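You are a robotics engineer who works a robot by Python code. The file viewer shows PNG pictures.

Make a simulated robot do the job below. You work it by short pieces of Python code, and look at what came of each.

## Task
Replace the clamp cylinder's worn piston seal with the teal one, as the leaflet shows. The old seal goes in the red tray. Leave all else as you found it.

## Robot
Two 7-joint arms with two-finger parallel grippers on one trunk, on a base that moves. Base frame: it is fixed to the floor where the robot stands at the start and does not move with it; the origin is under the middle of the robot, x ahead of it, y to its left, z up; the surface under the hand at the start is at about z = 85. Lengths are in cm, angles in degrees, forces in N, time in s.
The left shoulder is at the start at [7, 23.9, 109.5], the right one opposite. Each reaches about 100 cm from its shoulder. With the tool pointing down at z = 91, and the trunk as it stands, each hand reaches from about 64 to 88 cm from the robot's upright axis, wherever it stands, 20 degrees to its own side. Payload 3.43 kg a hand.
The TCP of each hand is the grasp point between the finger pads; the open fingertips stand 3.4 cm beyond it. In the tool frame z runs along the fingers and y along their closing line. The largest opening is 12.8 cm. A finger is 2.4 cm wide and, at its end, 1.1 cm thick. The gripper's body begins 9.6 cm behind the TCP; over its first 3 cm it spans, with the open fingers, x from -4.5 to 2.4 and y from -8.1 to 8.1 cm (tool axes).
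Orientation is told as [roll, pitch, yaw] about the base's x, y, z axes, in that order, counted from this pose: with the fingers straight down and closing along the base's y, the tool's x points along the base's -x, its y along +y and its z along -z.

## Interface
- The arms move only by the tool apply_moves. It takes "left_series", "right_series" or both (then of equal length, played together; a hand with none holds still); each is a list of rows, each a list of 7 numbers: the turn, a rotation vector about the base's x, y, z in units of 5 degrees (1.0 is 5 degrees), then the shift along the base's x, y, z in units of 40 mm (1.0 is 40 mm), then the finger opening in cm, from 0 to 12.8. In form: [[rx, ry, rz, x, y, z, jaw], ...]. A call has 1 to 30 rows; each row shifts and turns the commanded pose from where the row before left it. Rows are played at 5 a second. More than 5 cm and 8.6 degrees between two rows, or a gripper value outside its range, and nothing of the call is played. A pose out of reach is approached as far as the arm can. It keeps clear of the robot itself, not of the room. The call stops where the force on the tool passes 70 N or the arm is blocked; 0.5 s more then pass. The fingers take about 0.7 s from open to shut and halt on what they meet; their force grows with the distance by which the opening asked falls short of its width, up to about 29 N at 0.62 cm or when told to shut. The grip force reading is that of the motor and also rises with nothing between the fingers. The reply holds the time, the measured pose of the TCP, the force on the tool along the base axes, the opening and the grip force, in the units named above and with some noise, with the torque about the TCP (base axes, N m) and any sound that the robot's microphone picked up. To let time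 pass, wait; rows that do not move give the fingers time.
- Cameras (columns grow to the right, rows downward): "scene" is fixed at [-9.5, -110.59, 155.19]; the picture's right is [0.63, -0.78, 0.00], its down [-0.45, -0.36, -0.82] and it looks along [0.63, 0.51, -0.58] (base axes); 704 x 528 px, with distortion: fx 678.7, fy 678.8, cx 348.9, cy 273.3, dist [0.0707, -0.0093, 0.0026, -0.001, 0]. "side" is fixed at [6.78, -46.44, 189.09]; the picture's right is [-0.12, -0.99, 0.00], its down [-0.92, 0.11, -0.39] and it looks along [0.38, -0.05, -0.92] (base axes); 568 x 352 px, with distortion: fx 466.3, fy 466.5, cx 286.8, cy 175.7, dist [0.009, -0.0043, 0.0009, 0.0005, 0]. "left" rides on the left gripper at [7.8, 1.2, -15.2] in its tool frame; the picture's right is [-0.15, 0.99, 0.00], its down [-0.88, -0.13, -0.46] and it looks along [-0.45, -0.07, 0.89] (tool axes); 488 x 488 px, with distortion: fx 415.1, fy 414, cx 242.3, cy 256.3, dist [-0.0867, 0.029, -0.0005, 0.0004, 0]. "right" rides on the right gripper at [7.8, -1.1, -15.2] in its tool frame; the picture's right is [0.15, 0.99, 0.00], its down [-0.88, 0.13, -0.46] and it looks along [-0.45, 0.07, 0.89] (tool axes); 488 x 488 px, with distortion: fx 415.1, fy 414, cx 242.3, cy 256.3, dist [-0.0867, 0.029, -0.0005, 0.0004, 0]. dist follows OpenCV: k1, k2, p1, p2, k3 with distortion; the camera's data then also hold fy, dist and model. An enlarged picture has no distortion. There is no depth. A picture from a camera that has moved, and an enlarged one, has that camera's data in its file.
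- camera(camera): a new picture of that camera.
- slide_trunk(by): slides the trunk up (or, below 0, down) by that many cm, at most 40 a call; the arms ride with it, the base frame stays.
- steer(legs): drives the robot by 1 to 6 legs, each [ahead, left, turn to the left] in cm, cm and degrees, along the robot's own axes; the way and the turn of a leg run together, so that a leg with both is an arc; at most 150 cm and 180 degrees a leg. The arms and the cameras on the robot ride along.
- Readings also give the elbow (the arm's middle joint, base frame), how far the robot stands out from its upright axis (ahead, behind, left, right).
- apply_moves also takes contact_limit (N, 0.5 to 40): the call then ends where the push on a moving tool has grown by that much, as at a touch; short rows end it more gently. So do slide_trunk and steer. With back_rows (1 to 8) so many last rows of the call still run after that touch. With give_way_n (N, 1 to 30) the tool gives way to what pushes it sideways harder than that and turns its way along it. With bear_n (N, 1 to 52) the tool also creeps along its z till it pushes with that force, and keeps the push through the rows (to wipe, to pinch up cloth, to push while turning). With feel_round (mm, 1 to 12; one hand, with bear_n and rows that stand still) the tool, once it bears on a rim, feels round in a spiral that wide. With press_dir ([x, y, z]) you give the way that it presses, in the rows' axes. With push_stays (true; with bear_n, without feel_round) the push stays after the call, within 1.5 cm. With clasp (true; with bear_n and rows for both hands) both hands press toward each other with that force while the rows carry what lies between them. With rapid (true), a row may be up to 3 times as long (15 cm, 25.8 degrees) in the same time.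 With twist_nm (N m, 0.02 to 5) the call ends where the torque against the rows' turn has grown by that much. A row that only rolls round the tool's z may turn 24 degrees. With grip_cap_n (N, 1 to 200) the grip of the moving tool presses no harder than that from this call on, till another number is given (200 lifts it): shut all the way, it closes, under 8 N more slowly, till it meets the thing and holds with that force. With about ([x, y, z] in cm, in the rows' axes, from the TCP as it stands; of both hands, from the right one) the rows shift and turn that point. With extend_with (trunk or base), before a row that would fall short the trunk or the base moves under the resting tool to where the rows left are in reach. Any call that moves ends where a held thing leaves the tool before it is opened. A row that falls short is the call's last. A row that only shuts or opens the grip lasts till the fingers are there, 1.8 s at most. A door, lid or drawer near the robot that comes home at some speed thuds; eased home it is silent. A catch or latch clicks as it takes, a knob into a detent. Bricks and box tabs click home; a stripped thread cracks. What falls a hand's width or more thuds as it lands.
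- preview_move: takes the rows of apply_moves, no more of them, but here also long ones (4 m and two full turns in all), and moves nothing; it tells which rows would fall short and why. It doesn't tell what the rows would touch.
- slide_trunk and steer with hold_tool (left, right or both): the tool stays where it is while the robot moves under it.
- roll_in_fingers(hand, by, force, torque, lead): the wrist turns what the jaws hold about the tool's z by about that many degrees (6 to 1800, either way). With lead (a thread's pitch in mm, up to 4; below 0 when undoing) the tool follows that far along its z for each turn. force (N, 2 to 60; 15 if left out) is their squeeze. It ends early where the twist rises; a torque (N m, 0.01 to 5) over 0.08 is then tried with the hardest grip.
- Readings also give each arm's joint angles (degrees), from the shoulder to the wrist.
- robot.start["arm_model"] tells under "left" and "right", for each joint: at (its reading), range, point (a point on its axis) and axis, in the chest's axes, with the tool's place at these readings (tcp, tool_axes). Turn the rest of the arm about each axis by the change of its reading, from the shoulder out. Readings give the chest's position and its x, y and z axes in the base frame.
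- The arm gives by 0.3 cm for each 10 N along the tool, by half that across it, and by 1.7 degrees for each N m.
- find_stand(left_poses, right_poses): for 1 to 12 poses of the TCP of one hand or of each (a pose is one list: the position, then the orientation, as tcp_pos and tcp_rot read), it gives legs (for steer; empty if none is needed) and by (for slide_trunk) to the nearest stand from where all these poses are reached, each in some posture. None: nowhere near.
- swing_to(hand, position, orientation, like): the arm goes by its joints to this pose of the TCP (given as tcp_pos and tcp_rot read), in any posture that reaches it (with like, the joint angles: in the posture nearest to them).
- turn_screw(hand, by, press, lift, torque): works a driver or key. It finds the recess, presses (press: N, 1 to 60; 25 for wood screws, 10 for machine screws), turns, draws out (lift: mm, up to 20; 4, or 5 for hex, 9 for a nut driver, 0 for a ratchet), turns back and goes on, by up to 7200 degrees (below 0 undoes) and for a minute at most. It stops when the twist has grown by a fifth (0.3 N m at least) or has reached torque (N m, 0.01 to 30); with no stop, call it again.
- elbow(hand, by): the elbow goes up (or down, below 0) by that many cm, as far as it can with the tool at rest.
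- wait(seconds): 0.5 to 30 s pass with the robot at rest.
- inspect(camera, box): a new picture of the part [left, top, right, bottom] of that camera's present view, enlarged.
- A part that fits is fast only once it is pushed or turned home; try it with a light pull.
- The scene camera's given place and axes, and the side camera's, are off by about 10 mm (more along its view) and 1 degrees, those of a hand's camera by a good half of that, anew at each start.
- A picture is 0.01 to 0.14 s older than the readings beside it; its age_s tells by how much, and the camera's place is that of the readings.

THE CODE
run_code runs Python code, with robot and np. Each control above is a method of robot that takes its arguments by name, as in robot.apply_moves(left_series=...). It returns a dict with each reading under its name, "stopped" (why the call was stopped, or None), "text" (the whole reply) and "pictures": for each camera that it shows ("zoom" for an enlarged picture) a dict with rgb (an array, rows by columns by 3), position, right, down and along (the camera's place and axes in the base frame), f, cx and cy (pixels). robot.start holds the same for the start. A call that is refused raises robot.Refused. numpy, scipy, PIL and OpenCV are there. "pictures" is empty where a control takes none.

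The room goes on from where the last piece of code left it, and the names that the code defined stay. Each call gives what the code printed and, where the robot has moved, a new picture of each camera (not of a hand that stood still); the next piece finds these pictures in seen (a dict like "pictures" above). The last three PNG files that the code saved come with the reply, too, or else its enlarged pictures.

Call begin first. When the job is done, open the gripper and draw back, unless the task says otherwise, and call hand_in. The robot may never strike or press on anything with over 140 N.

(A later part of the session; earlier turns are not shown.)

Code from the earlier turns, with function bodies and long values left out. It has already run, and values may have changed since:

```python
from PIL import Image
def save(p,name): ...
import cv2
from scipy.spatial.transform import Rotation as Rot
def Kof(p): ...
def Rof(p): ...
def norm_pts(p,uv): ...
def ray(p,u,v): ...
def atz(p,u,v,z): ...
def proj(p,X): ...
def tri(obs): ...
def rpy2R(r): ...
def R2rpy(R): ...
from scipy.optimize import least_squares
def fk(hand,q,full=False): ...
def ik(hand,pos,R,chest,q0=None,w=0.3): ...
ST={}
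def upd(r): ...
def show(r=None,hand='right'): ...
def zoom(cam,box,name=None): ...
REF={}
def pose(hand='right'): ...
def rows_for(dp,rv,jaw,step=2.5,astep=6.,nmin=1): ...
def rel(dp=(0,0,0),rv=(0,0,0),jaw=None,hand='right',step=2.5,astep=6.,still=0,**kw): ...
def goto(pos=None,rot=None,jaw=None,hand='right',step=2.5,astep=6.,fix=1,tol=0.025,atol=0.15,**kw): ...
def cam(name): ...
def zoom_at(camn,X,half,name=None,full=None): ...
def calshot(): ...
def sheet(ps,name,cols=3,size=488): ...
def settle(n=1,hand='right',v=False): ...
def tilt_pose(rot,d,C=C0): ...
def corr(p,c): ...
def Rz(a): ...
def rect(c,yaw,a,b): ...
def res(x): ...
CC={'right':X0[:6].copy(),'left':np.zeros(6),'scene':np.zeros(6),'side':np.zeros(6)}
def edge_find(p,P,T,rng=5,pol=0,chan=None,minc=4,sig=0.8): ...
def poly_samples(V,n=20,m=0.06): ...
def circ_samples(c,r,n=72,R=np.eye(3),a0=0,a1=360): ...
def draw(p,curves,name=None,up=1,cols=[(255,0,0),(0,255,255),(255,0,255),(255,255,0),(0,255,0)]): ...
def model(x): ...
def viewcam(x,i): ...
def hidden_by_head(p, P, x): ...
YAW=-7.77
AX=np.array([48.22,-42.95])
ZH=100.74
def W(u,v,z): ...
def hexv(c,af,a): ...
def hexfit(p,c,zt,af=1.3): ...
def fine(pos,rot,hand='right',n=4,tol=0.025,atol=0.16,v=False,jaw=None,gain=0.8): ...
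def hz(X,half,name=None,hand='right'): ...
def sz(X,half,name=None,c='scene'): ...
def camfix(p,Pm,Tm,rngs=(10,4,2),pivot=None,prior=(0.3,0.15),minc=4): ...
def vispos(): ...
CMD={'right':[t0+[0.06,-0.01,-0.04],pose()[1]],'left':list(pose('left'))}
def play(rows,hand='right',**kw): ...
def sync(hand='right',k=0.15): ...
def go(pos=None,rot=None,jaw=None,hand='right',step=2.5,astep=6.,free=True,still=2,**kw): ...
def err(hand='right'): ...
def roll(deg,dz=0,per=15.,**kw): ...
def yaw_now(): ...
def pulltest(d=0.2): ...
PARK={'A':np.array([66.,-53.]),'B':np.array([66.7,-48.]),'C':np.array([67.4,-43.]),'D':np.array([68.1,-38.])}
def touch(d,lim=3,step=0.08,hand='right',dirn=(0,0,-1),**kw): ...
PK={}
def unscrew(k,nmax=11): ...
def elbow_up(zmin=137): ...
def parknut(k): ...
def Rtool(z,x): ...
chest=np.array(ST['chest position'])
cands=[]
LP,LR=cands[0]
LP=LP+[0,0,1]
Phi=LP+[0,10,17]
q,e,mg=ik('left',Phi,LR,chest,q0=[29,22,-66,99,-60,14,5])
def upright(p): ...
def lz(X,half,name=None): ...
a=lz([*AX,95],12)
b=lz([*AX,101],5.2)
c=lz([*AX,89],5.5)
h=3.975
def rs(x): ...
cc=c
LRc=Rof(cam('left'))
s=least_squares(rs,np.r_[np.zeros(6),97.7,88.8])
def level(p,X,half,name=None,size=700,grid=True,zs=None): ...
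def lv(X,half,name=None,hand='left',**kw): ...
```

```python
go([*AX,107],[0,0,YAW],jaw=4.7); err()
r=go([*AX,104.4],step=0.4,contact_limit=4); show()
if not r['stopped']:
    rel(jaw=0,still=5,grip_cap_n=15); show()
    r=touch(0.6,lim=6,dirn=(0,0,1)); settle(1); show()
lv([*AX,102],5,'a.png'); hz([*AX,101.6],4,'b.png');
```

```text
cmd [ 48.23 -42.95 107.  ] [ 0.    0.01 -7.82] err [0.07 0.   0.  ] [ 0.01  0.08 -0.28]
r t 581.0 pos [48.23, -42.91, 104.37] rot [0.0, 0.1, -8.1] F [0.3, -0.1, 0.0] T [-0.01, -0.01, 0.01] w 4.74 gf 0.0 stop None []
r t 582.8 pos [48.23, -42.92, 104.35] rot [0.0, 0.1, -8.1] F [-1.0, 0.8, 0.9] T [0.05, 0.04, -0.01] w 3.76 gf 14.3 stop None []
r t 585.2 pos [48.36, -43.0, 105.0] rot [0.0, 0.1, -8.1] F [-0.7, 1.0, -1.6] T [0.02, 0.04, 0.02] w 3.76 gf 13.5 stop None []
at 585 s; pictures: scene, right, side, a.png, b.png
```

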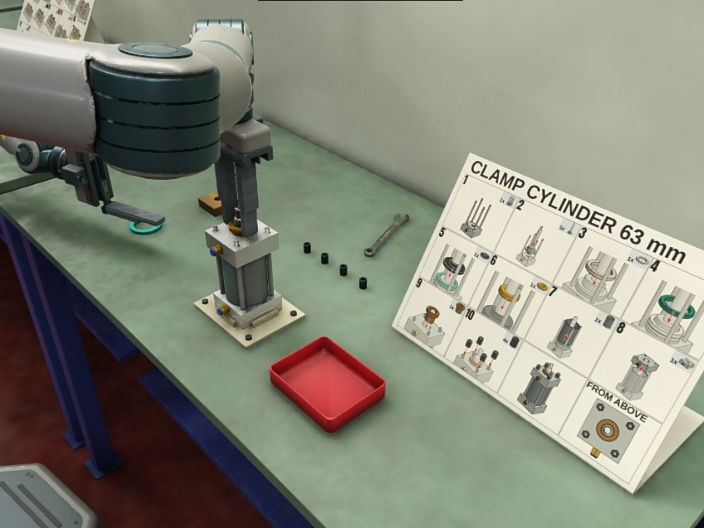

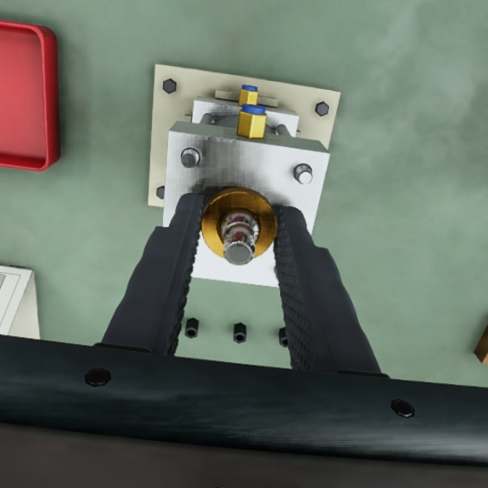

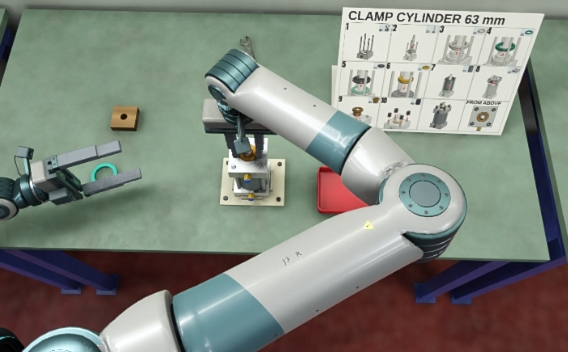

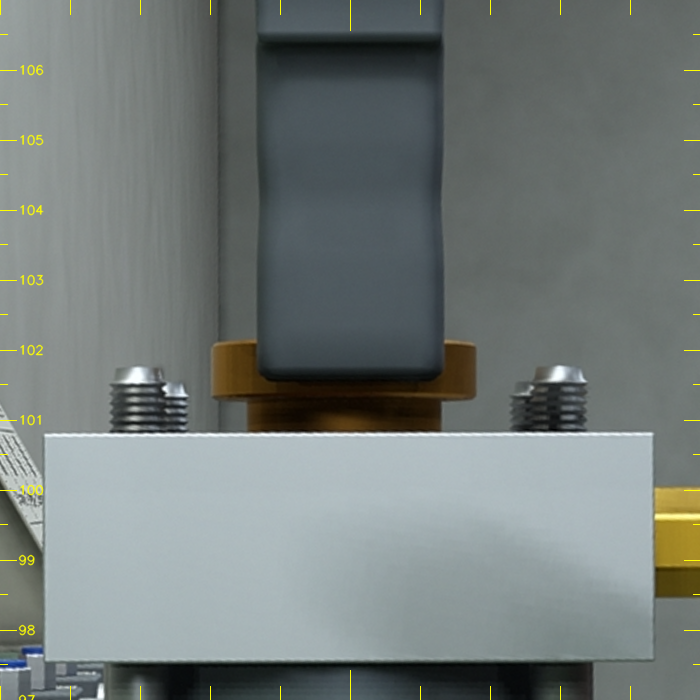

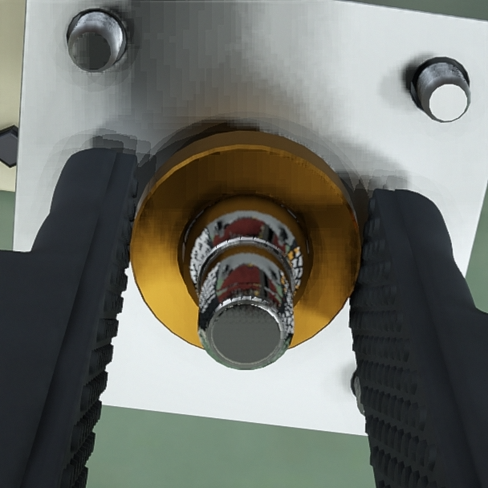

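```python
r=touch(3,lim=5,step=0.15,dirn=(0,0,1)); settle(1); show()
if not r['stopped']:
    r=touch(4.2,lim=5,step=0.2,dirn=(0,0,1)); settle(1); show()
err()
lv([*AX,105],5.5,'a.png'); sz([*AX,104],5.5,'b.png');
```

```text
r t 590.0 pos [48.31, -42.93, 107.91] rot [-0.1, 0.0, -8.1] F [0.4, -0.2, -1.0] T [0.03, 0.02, 0.01] w 3.76 gf 13.7 stop None []
r t 595.1 pos [48.3, -42.94, 112.22] rot [-0.1, 0.0, -8.1] F [0.0, 0.5, -1.1] T [0.01, -0.02, -0.01] w 3.76 gf 13.9 stop None []
   cmd [ 48.22 -42.94 112.2 ] [ 0.    0.03 -7.86] err [0.08 0.   0.02] [-0.1  -0.01 -0.24]
at 595 s; pictures: scene, right, side, a.png, b.png
```

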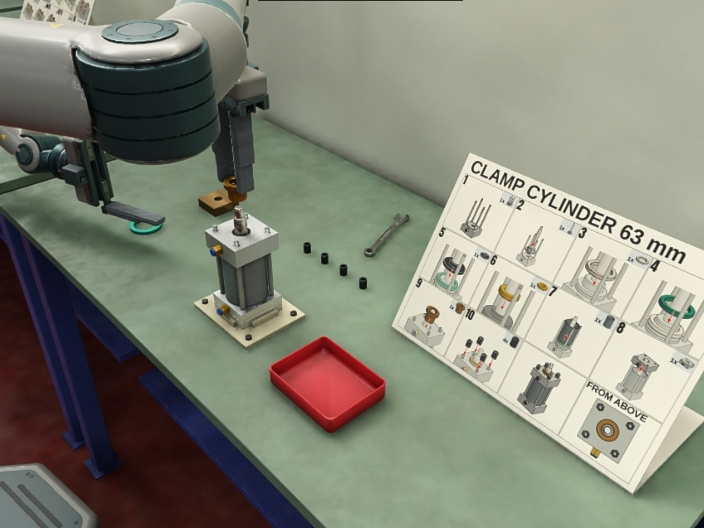

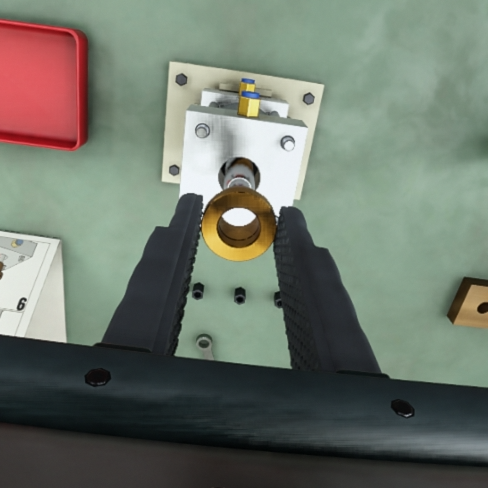

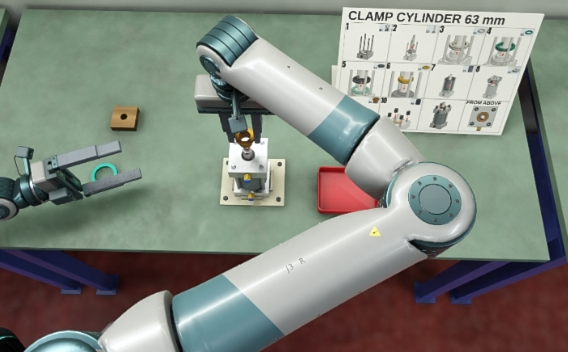

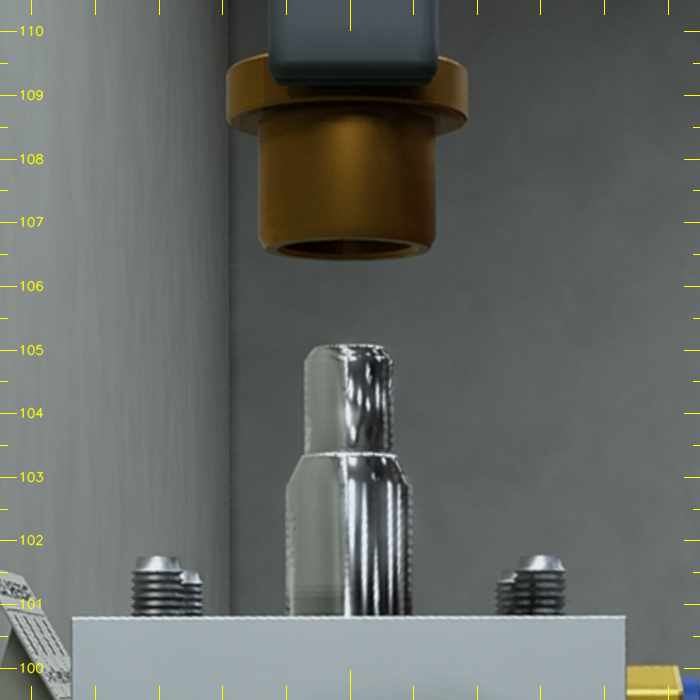

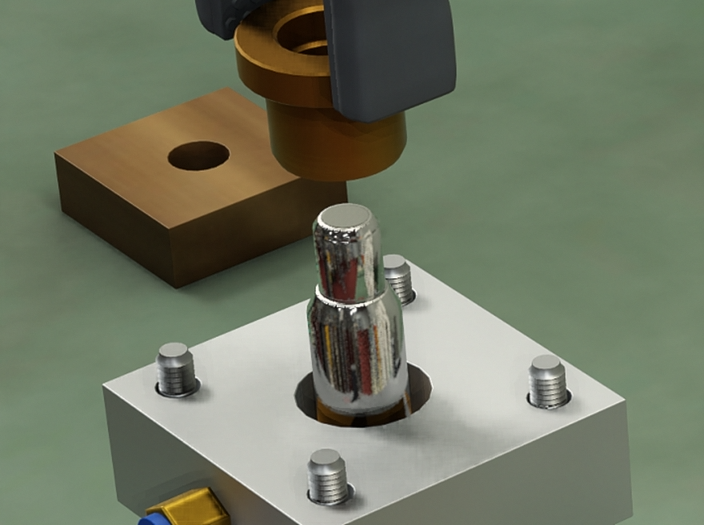

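```python
go([None,None,114]); PARK['bush']=np.array([68.8,-31.5])
go([*PARK['bush'],114]); elbow_up()
go([*PARK['bush'],91.5]); err(); print(ST['right_elbow'])
r=touch(1.4,lim=2.5); show()
if r['stopped']:
    PK['bush']=np.array(ST['right_tcp_pos'])
    rel(jaw=4.1,still=1); rel(jaw=4.8,still=1); rel([0,0,2.5],step=0.8); go([None,None,114])
go([*AX,112],[0,0,YAW],jaw=9.4); err()
hz([*AX,101],6.2,'a.png'); sz([*PARK['bush'],86],4,'b.png');
```

```text
cmd [ 68.82 -31.5   91.5 ] [-0.04  0.02 -7.95] err [ 0.09 -0.    0.03] [-0.06 -0.01 -0.15]
[40.98, -48.36, 126.04]
STOPPED: stopped in row 15 (right hand): the force on the tool changed by as much as was asked; the commanded pose now lies on the row's line, as far along as the tool got
r t 604.5 pos [69.0, -31.44, 90.55] rot [-0.1, 0.0, -8.1] F [0.2, 0.7, 0.0] T [0.0, 0.01, 0.0] w 3.76 gf 14.1 stop stopped in row 15 (right hand): the force on the tool changed by as much as was asked; the commanded pose now lies on the row's line, as far along as the tool got []
   cmd [ 48.22 -42.93 112.02] [ 0.02  0.01 -7.79] err [0.01 0.12 0.09] [ 0.1   0.07 -0.11]
at 613 s; pictures: scene, right, side, a.png, b.png
```

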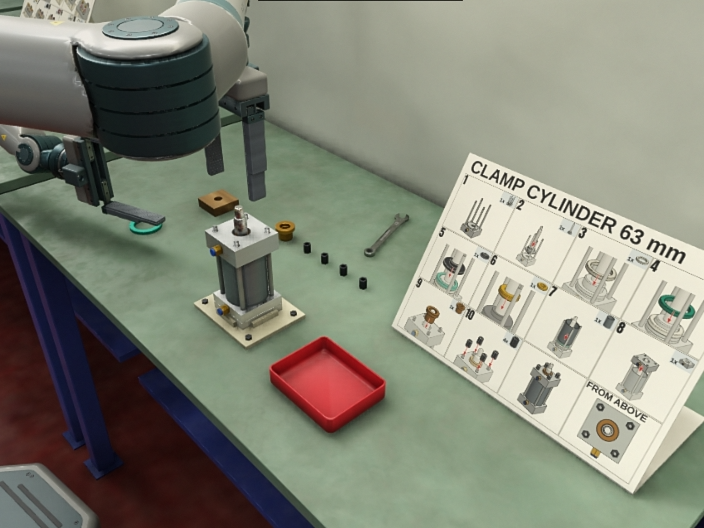

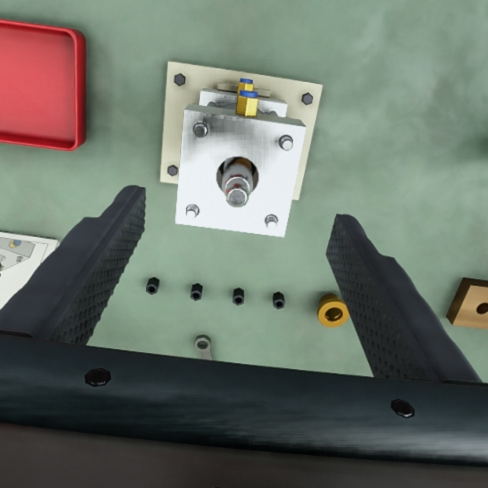

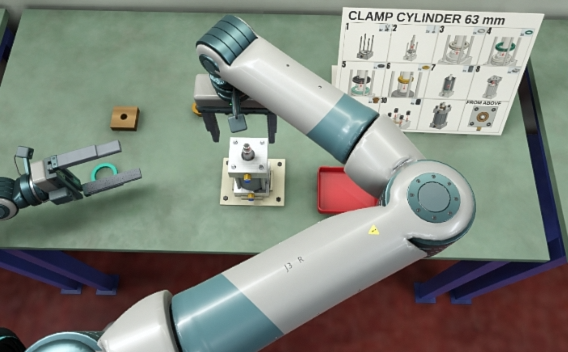

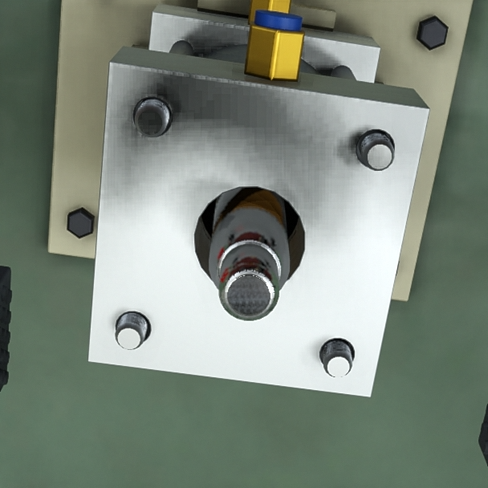

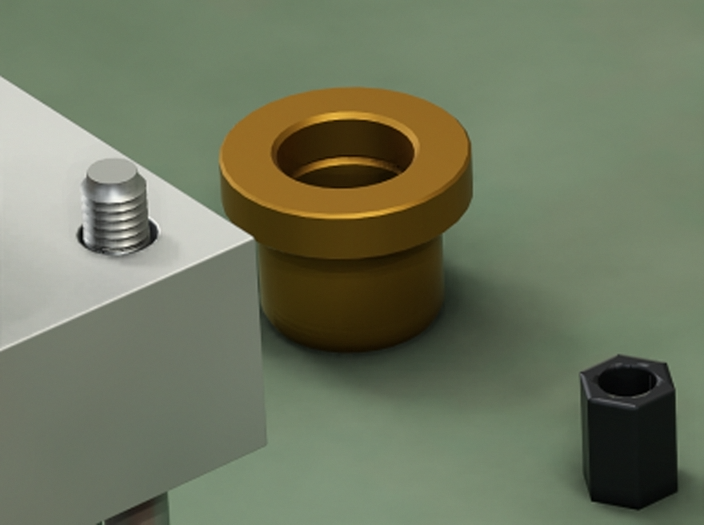

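```python
go([*AX,105.5],[0,0,YAW],jaw=9.2); err()
r=go([*AX,101.6],step=0.5,contact_limit=4); show()
if not r['stopped']:
    rel(jaw=0,still=5,grip_cap_n=29); show(); err()
    REF['head_in_hand']=zoom('right',[110,80,370,340]); REF['head_in_hand_pose']=pose()
    r=touch(1.0,lim=12,step=0.1,dirn=(0,0,1)); settle(1); show()
lv([*AX,100],5.5,'a.png'); sz([*AX,100],6,'b.png');
```

```text
cmd [ 48.23 -42.94 105.51] [ 0.    0.   -7.74] err [0.03 0.05 0.04] [0.   0.   0.14]
r t 616.0 pos [48.17, -42.93, 101.67] rot [0.0, 0.0, -7.6] F [-0.4, -0.5, -0.2] T [0.01, -0.01, -0.01] w 9.23 gf 0.0 stop None []
r t 617.6 pos [48.15, -42.96, 101.67] rot [0.0, -0.1, -7.6] F [0.6, -2.3, -0.4] T [-0.08, -0.05, -0.02] w 7.94 gf 28.9 stop None []
   cmd [ 48.21 -42.95 101.61] [ 0.    0.   -7.72] err [-0.06 -0.01  0.06] [-0.01 -0.1   0.12]
r t 620.5 pos [48.17, -42.93, 102.35] rot [-0.1, 0.0, -7.8] F [0.0, -0.8, -3.9] T [-0.07, 0.01, -0.04] w 7.94 gf 29.5 stop None []
at 621 s; pictures: scene, right, side, a.png, b.png
```

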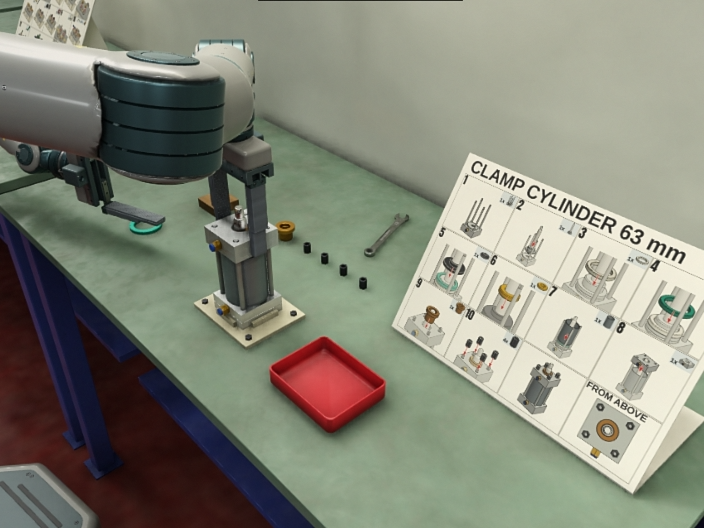

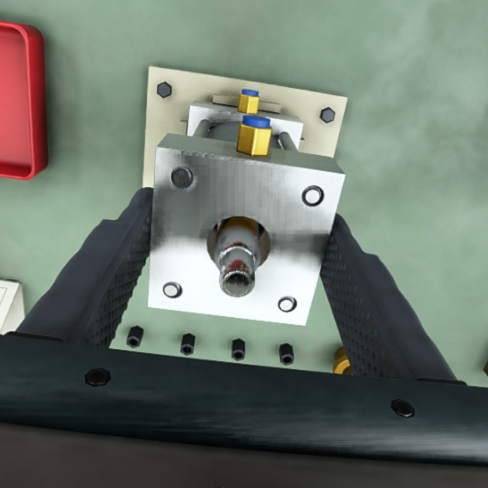

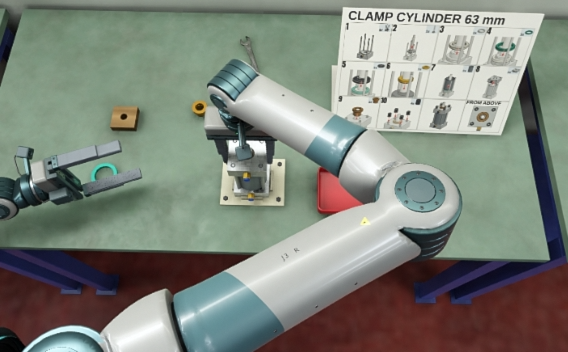

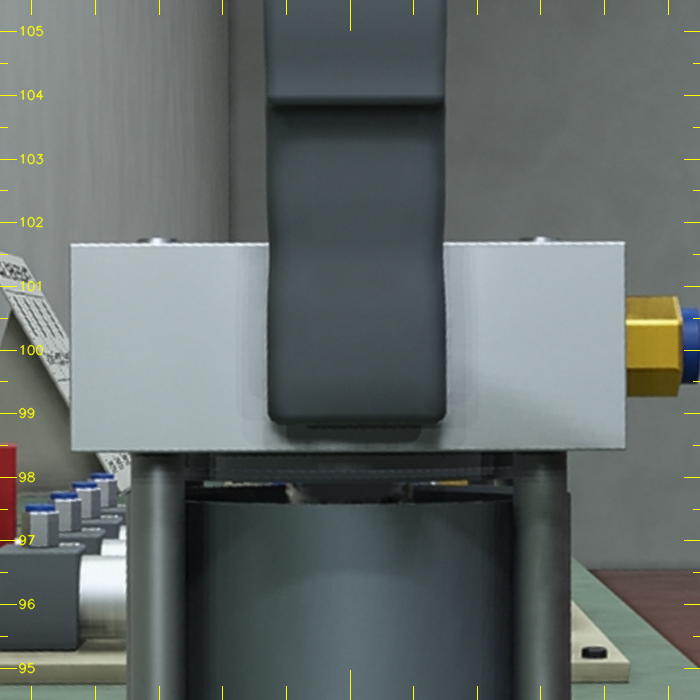

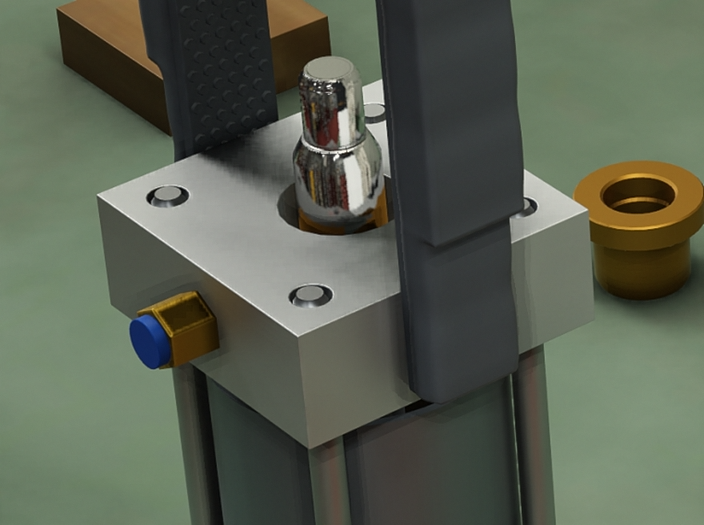

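```python
r=touch(3.5,lim=6,step=0.15,dirn=(0,0,1)); settle(1); show()
lv([*AX,101],5.5,'a.png')
if not r['stopped']:
    r=touch(5,lim=6,step=0.2,dirn=(0,0,1)); settle(1); show()
err()
lv([*AX,105],6,'b.png'); sz([*AX,101],7,'c.png');
```

```text
r t 626.3 pos [48.16, -42.91, 106.23] rot [-0.1, 0.2, -7.6] F [0.6, 0.0, -4.3] T [0.0, -0.01, 0.01] w 7.94 gf 29.3 stop None []
r t 632.6 pos [48.12, -42.72, 111.09] rot [-0.1, 0.2, -7.6] F [0.0, 1.0, -5.0] T [-0.03, -0.02, 0.0] w 7.94 gf 29.0 stop None []
   cmd [ 48.21 -42.95 111.11] [ 0.    0.   -7.72] err [-0.09  0.23 -0.02] [-0.07  0.21  0.12]
at 633 s; pictures: scene, right, side, a.png, b.png, c.png
```

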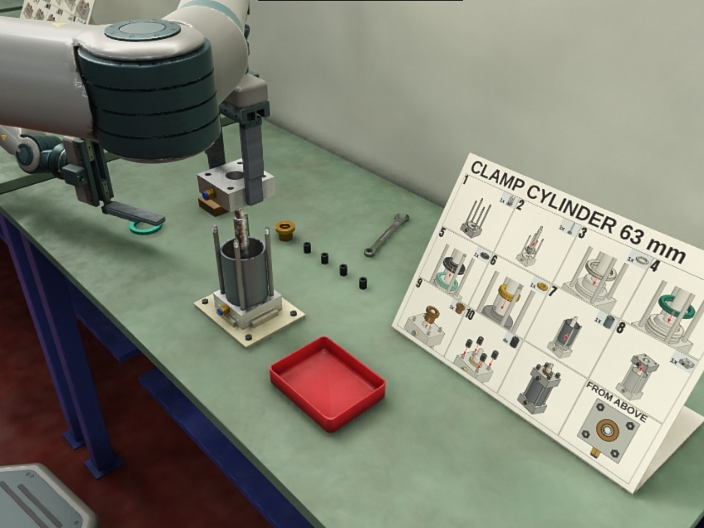

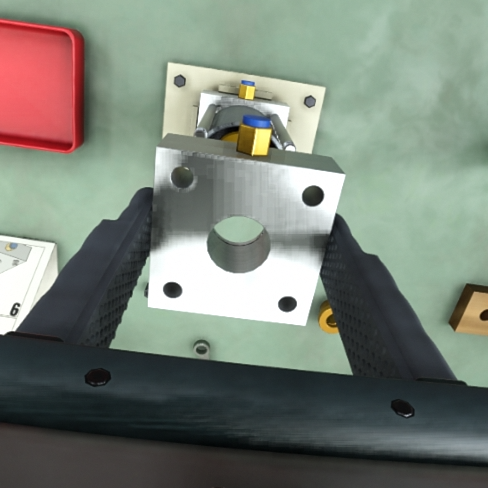

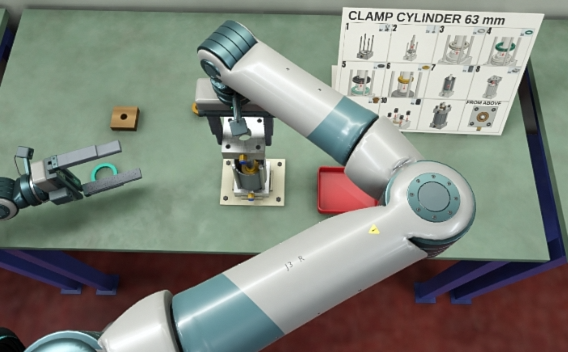

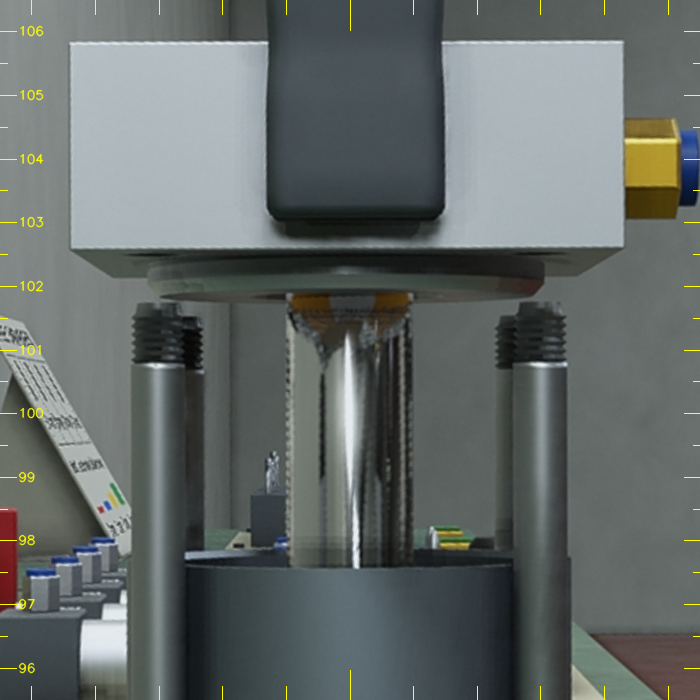

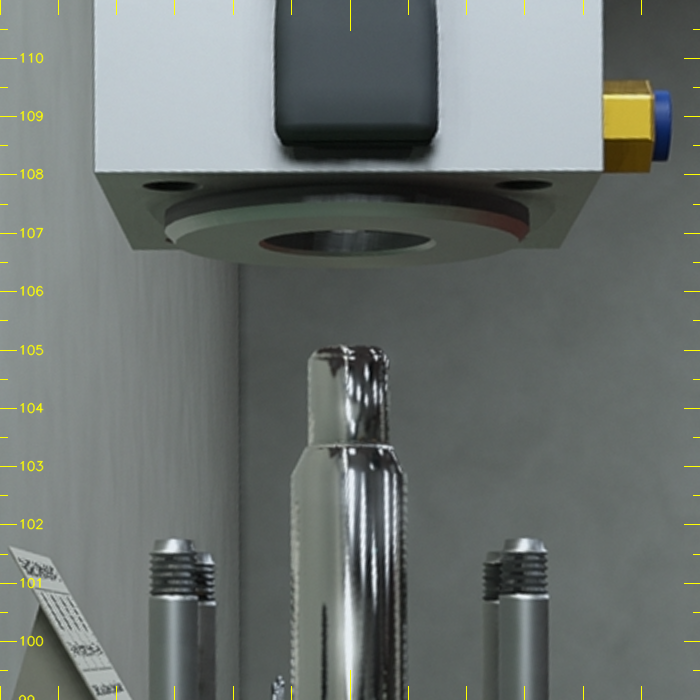

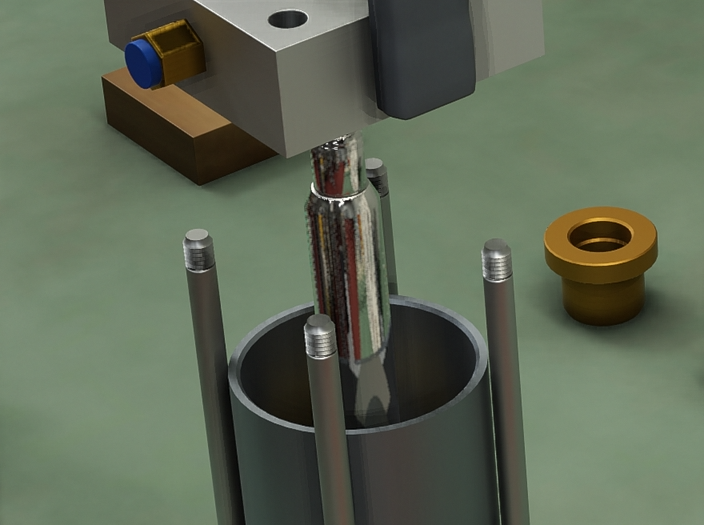

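```python
go(LP+[0,9,1],LR,hand='left'); print(ST['left_joint angles'],ST['left_elbow'])
go([None,None,112.5]); PARK['head']=np.array([47.,-26.5])
go([*PARK['head'],112.5]); elbow_up()
go([*PARK['head'],97]); print(ST['right_elbow'])
go([*PARK['head'],90.2],contact_limit=6); err(); print(ST['right_elbow'])
r=touch(1.6,lim=5); settle(1); show()
sz([*PARK['head'],88],8,'a.png',c='side');
```

```text
[62.1, 35.2, -111.4, 106.1, -112.1, -27.3, 77.6] [38.68, 46.04, 116.84]
[34.12, -56.69, 128.66]
   cmd [ 47.  -26.5  90.2] [-0.05  0.1  -7.66] err [0.   0.02 0.02] [-0.04  0.11  0.06]
[34.38, -55.85, 125.58]
STOPPED: stopped in row 16 (right hand): the force on the tool changed by as much as was asked; the commanded pose now lies on the row's line, as far along as the tool got
r t 646.3 pos [47.1, -26.59, 89.22] rot [-0.2, 0.2, -7.6] F [-0.3, 0.6, -4.0] T [0.0, -0.07, 0.04] w 7.94 gf 28.8 stop None []
at 646 s; pictures: scene, right, left, side, a.png
```

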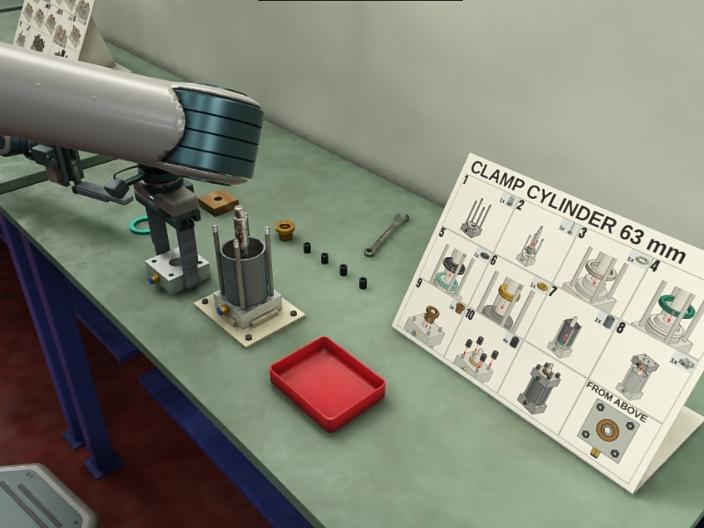

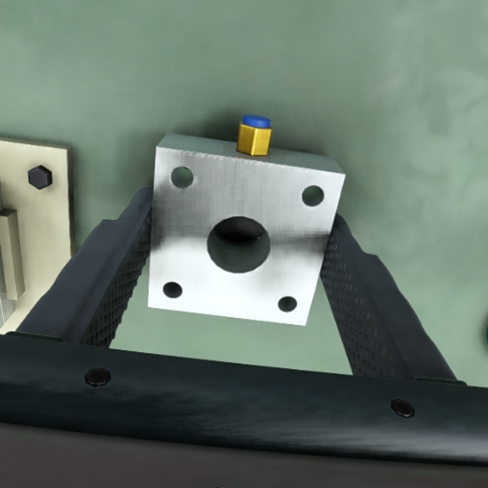

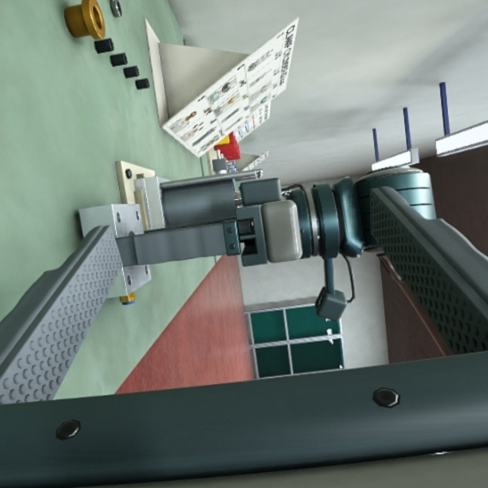

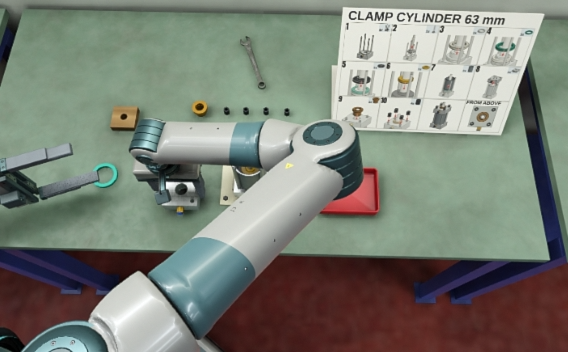

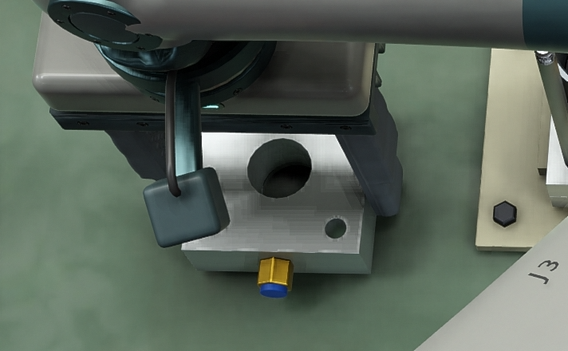

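```python
rel([0,0,-0.13],still=3); show()
PK['head']=np.array(ST['right_tcp_pos'])
rel(jaw=8.3,still=1); rel(jaw=9.2,still=1); rel([0,0,4],step=0.8); go([None,None,112.5])
go([*AX,112],[0,0,YAW],jaw=8.2); err()
go(LP,LR,hand='left')
a=hz([*AX,97],5.5)
go(W(5,0,112)); b=hz([*AX,94],5)
sheet([a,b],'a.png'); lv([*AX,99],6.5,'b.png');
```

```text
r t 647.1 pos [47.1, -26.59, 89.22] rot [-0.2, 0.1, -7.6] F [-0.4, 0.2, -0.4] T [0.06, 0.1, 0.03] w 7.94 gf 29.3 stop None []
   cmd [ 48.2  -42.95 112.02] [-0.03 -0.02 -7.74] err [-0.1  -0.    0.12] [-0.18 -0.06  0.14]
at 658 s; pictures: scene, right, left, side, a.png, b.png
```

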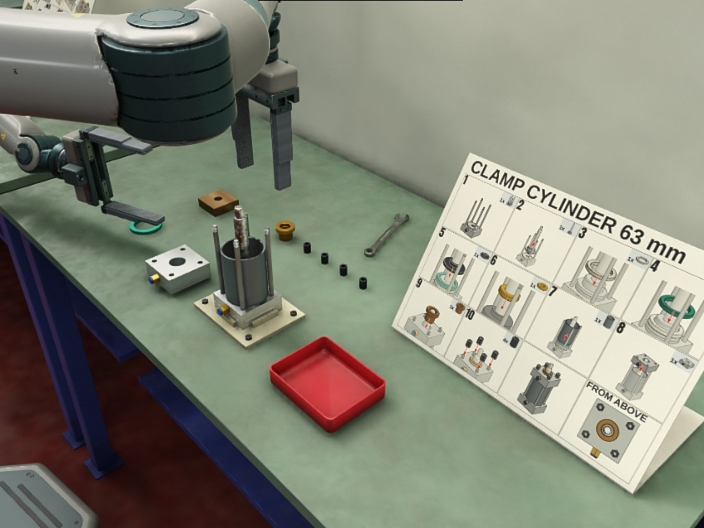

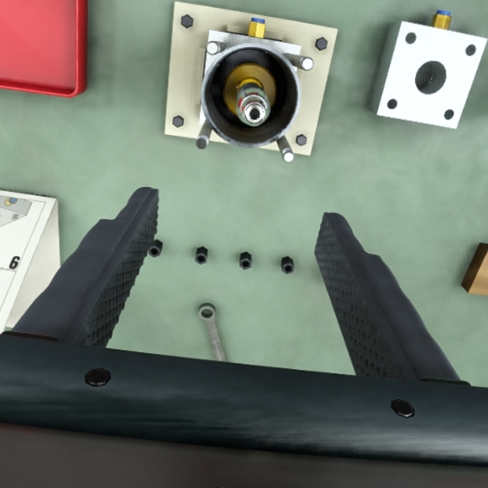

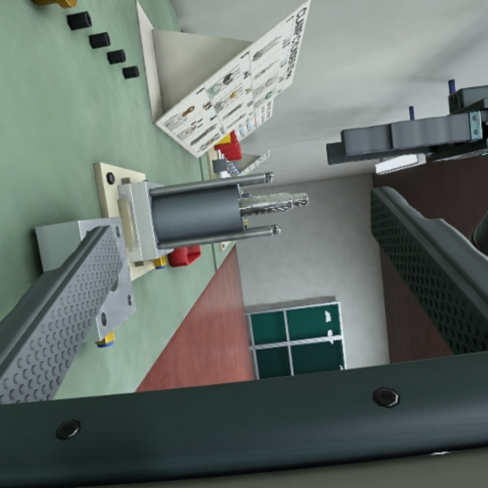

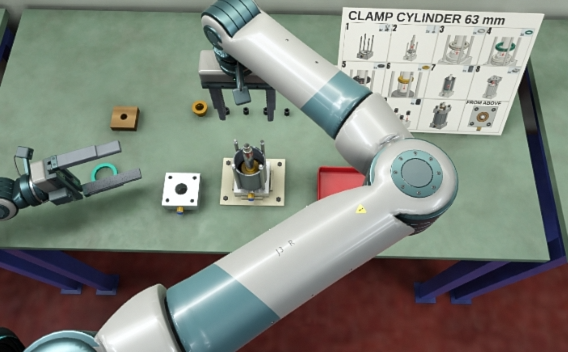

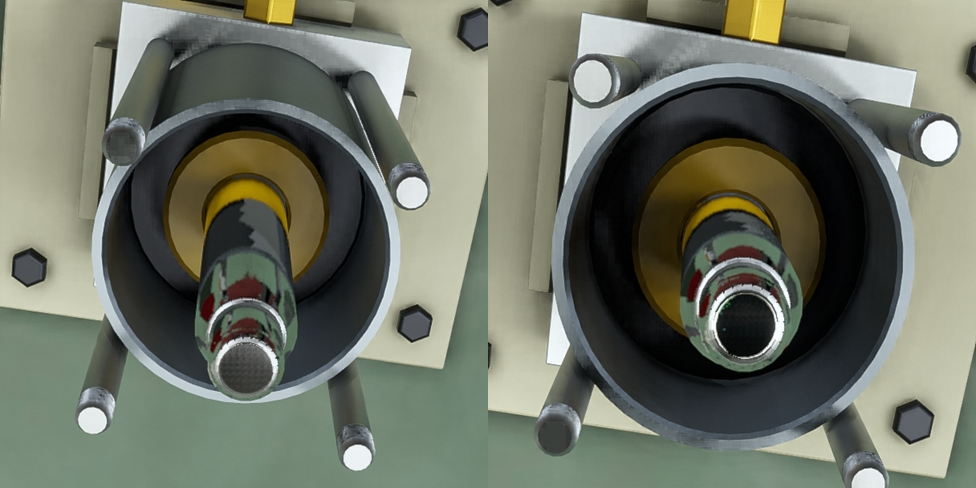

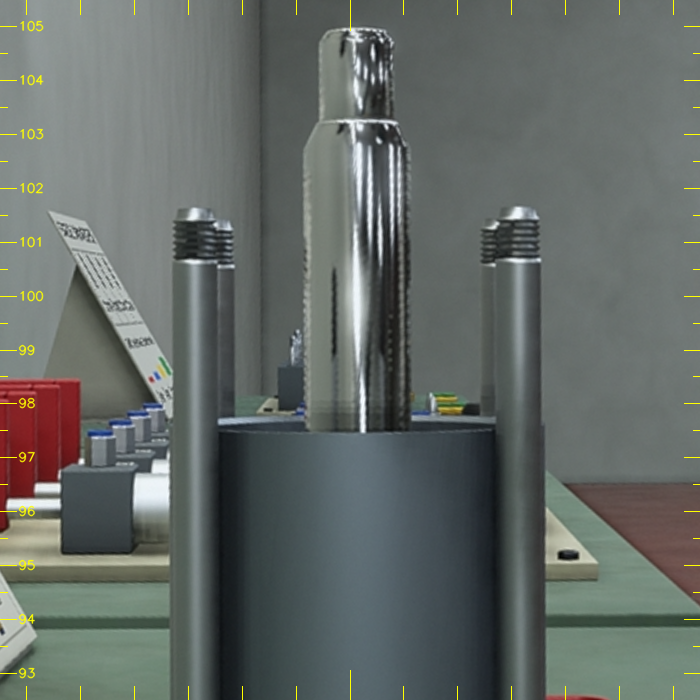

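```python
go([*AX,107],[0,0,YAW],jaw=8.0); err()
r=go([*AX,97.4],step=0.6,contact_limit=4); show()
if not r['stopped']:
    rel(jaw=0,still=5,grip_cap_n=25); show(); err()
    REF['tube_in_hand']=zoom('right',[110,80,370,340]); REF['tube_in_hand_pose']=pose()
    for i in range(3):
        r=touch(0.4,lim=12,step=0.1,dirn=(0,0,1)); settle(1); show()
        if r['stopped']: break
lv([*AX,92],5.5,'a.png'); sheet([REF['tube_in_hand'],zoom('right',[110,80,370,340])],'b.png')
```

```text
cmd [ 48.21 -42.97 107.  ] [ 0.03 -0.04 -7.74] err [-0.03 -0.11 -0.02] [ 0.13 -0.28  0.14]
r t 663.6 pos [48.28, -42.9, 97.38] rot [0.2, -0.3, -7.6] F [0.2, -0.9, 0.2] T [0.01, 0.02, 0.01] w 7.97 gf 0.0 stop None []
r t 665.8 pos [48.24, -42.9, 97.38] rot [0.3, -0.1, -7.7] F [0.3, -0.2, -0.9] T [0.01, 0.0, 0.03] w 6.99 gf 22.9 stop None []
   cmd [ 48.23 -42.94  97.4 ] [ 0.06 -0.08 -7.72] err [ 0.01  0.04 -0.02] [ 0.24 -0.05  0.02]
r t 667.8 pos [48.19, -42.84, 97.83] rot [0.3, -0.1, -7.7] F [0.7, 0.4, -1.0] T [-0.02, 0.03, 0.0] w 6.99 gf 23.4 stop None []
r t 669.6 pos [48.13, -42.85, 98.21] rot [0.3, -0.1, -7.7] F [0.3, -0.1, -1.1] T [0.01, 0.0, 0.01] w 6.99 gf 23.2 stop None []
r t 671.4 pos [48.13, -42.86, 98.6] rot [0.3, -0.1, -7.7] F [0.9, 0.9, -0.9] T [-0.02, -0.03, 0.0] w 6.99 gf 22.9 stop None []
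at 671 s; pictures: scene, right, side, a.png, b.png
```

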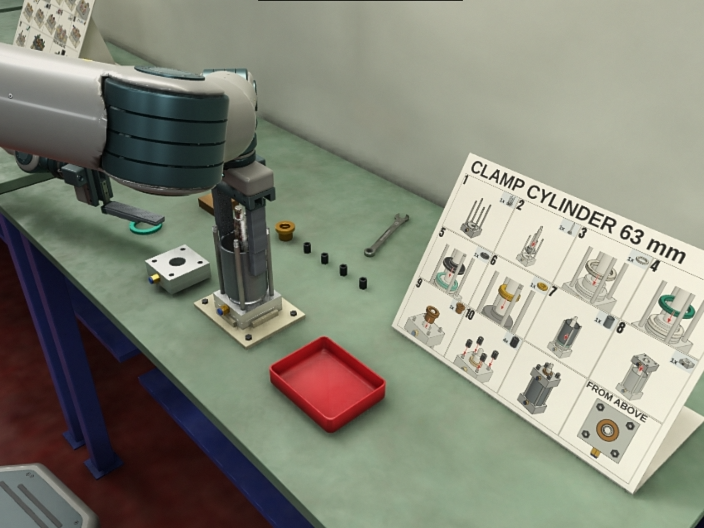

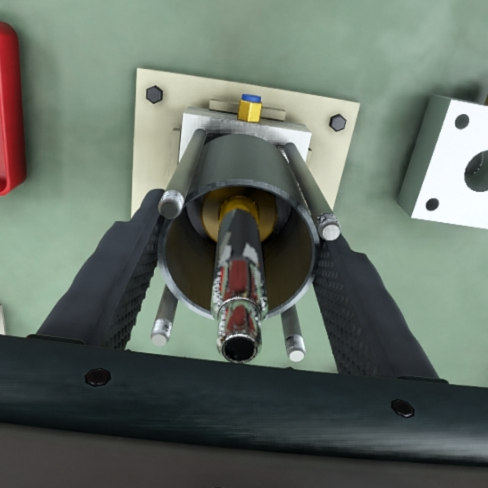

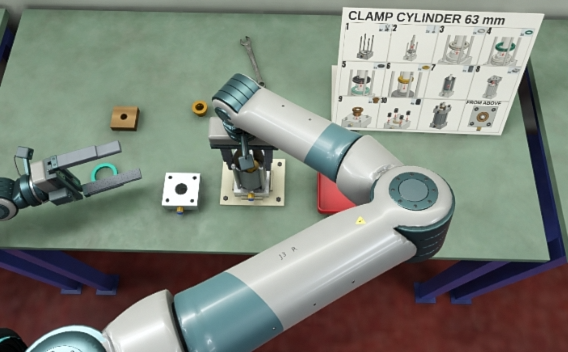

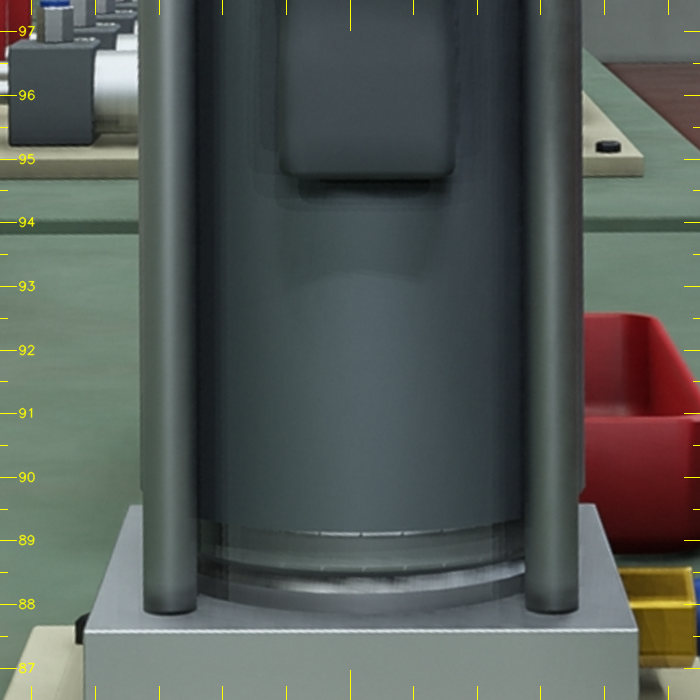

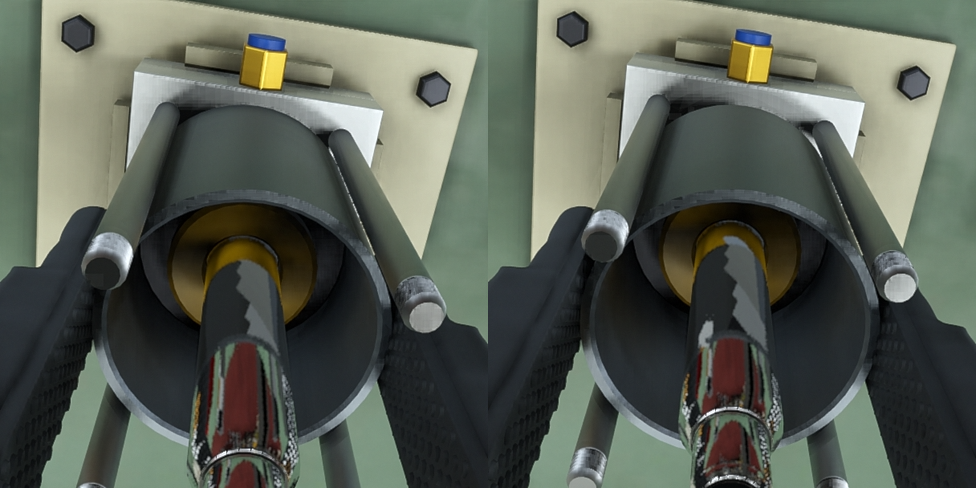

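```python
r=touch(4.2,lim=4,step=0.15,dirn=(0,0,1)); settle(1); show()
lv([*AX,92],4.5,'a.png')
if not r['stopped']:
    r=touch(13,lim=4,step=0.45,dirn=(0,0,1)); settle(1); show()
err()
REF['stack_scene']=sz([*AX,91.5],4,'b.png'); lv([*AX,106],5.5,'c.png');
```

```text
r t 678.3 pos [48.18, -43.0, 102.74] rot [0.2, 0.0, -7.6] F [0.1, -1.0, -1.7] T [-0.01, 0.01, -0.01] w 6.99 gf 22.5 stop None []
r t 685.1 pos [48.33, -43.01, 115.83] rot [0.2, 0.0, -7.6] F [-0.3, 0.6, -1.4] T [0.03, 0.03, 0.0] w 6.99 gf 22.6 stop None []
   cmd [ 48.23 -42.94 115.8 ] [ 0.06 -0.08 -7.72] err [ 0.1  -0.07  0.03] [0.15 0.06 0.12]
at 685 s; pictures: scene, right, side, a.png, b.png, c.png
```

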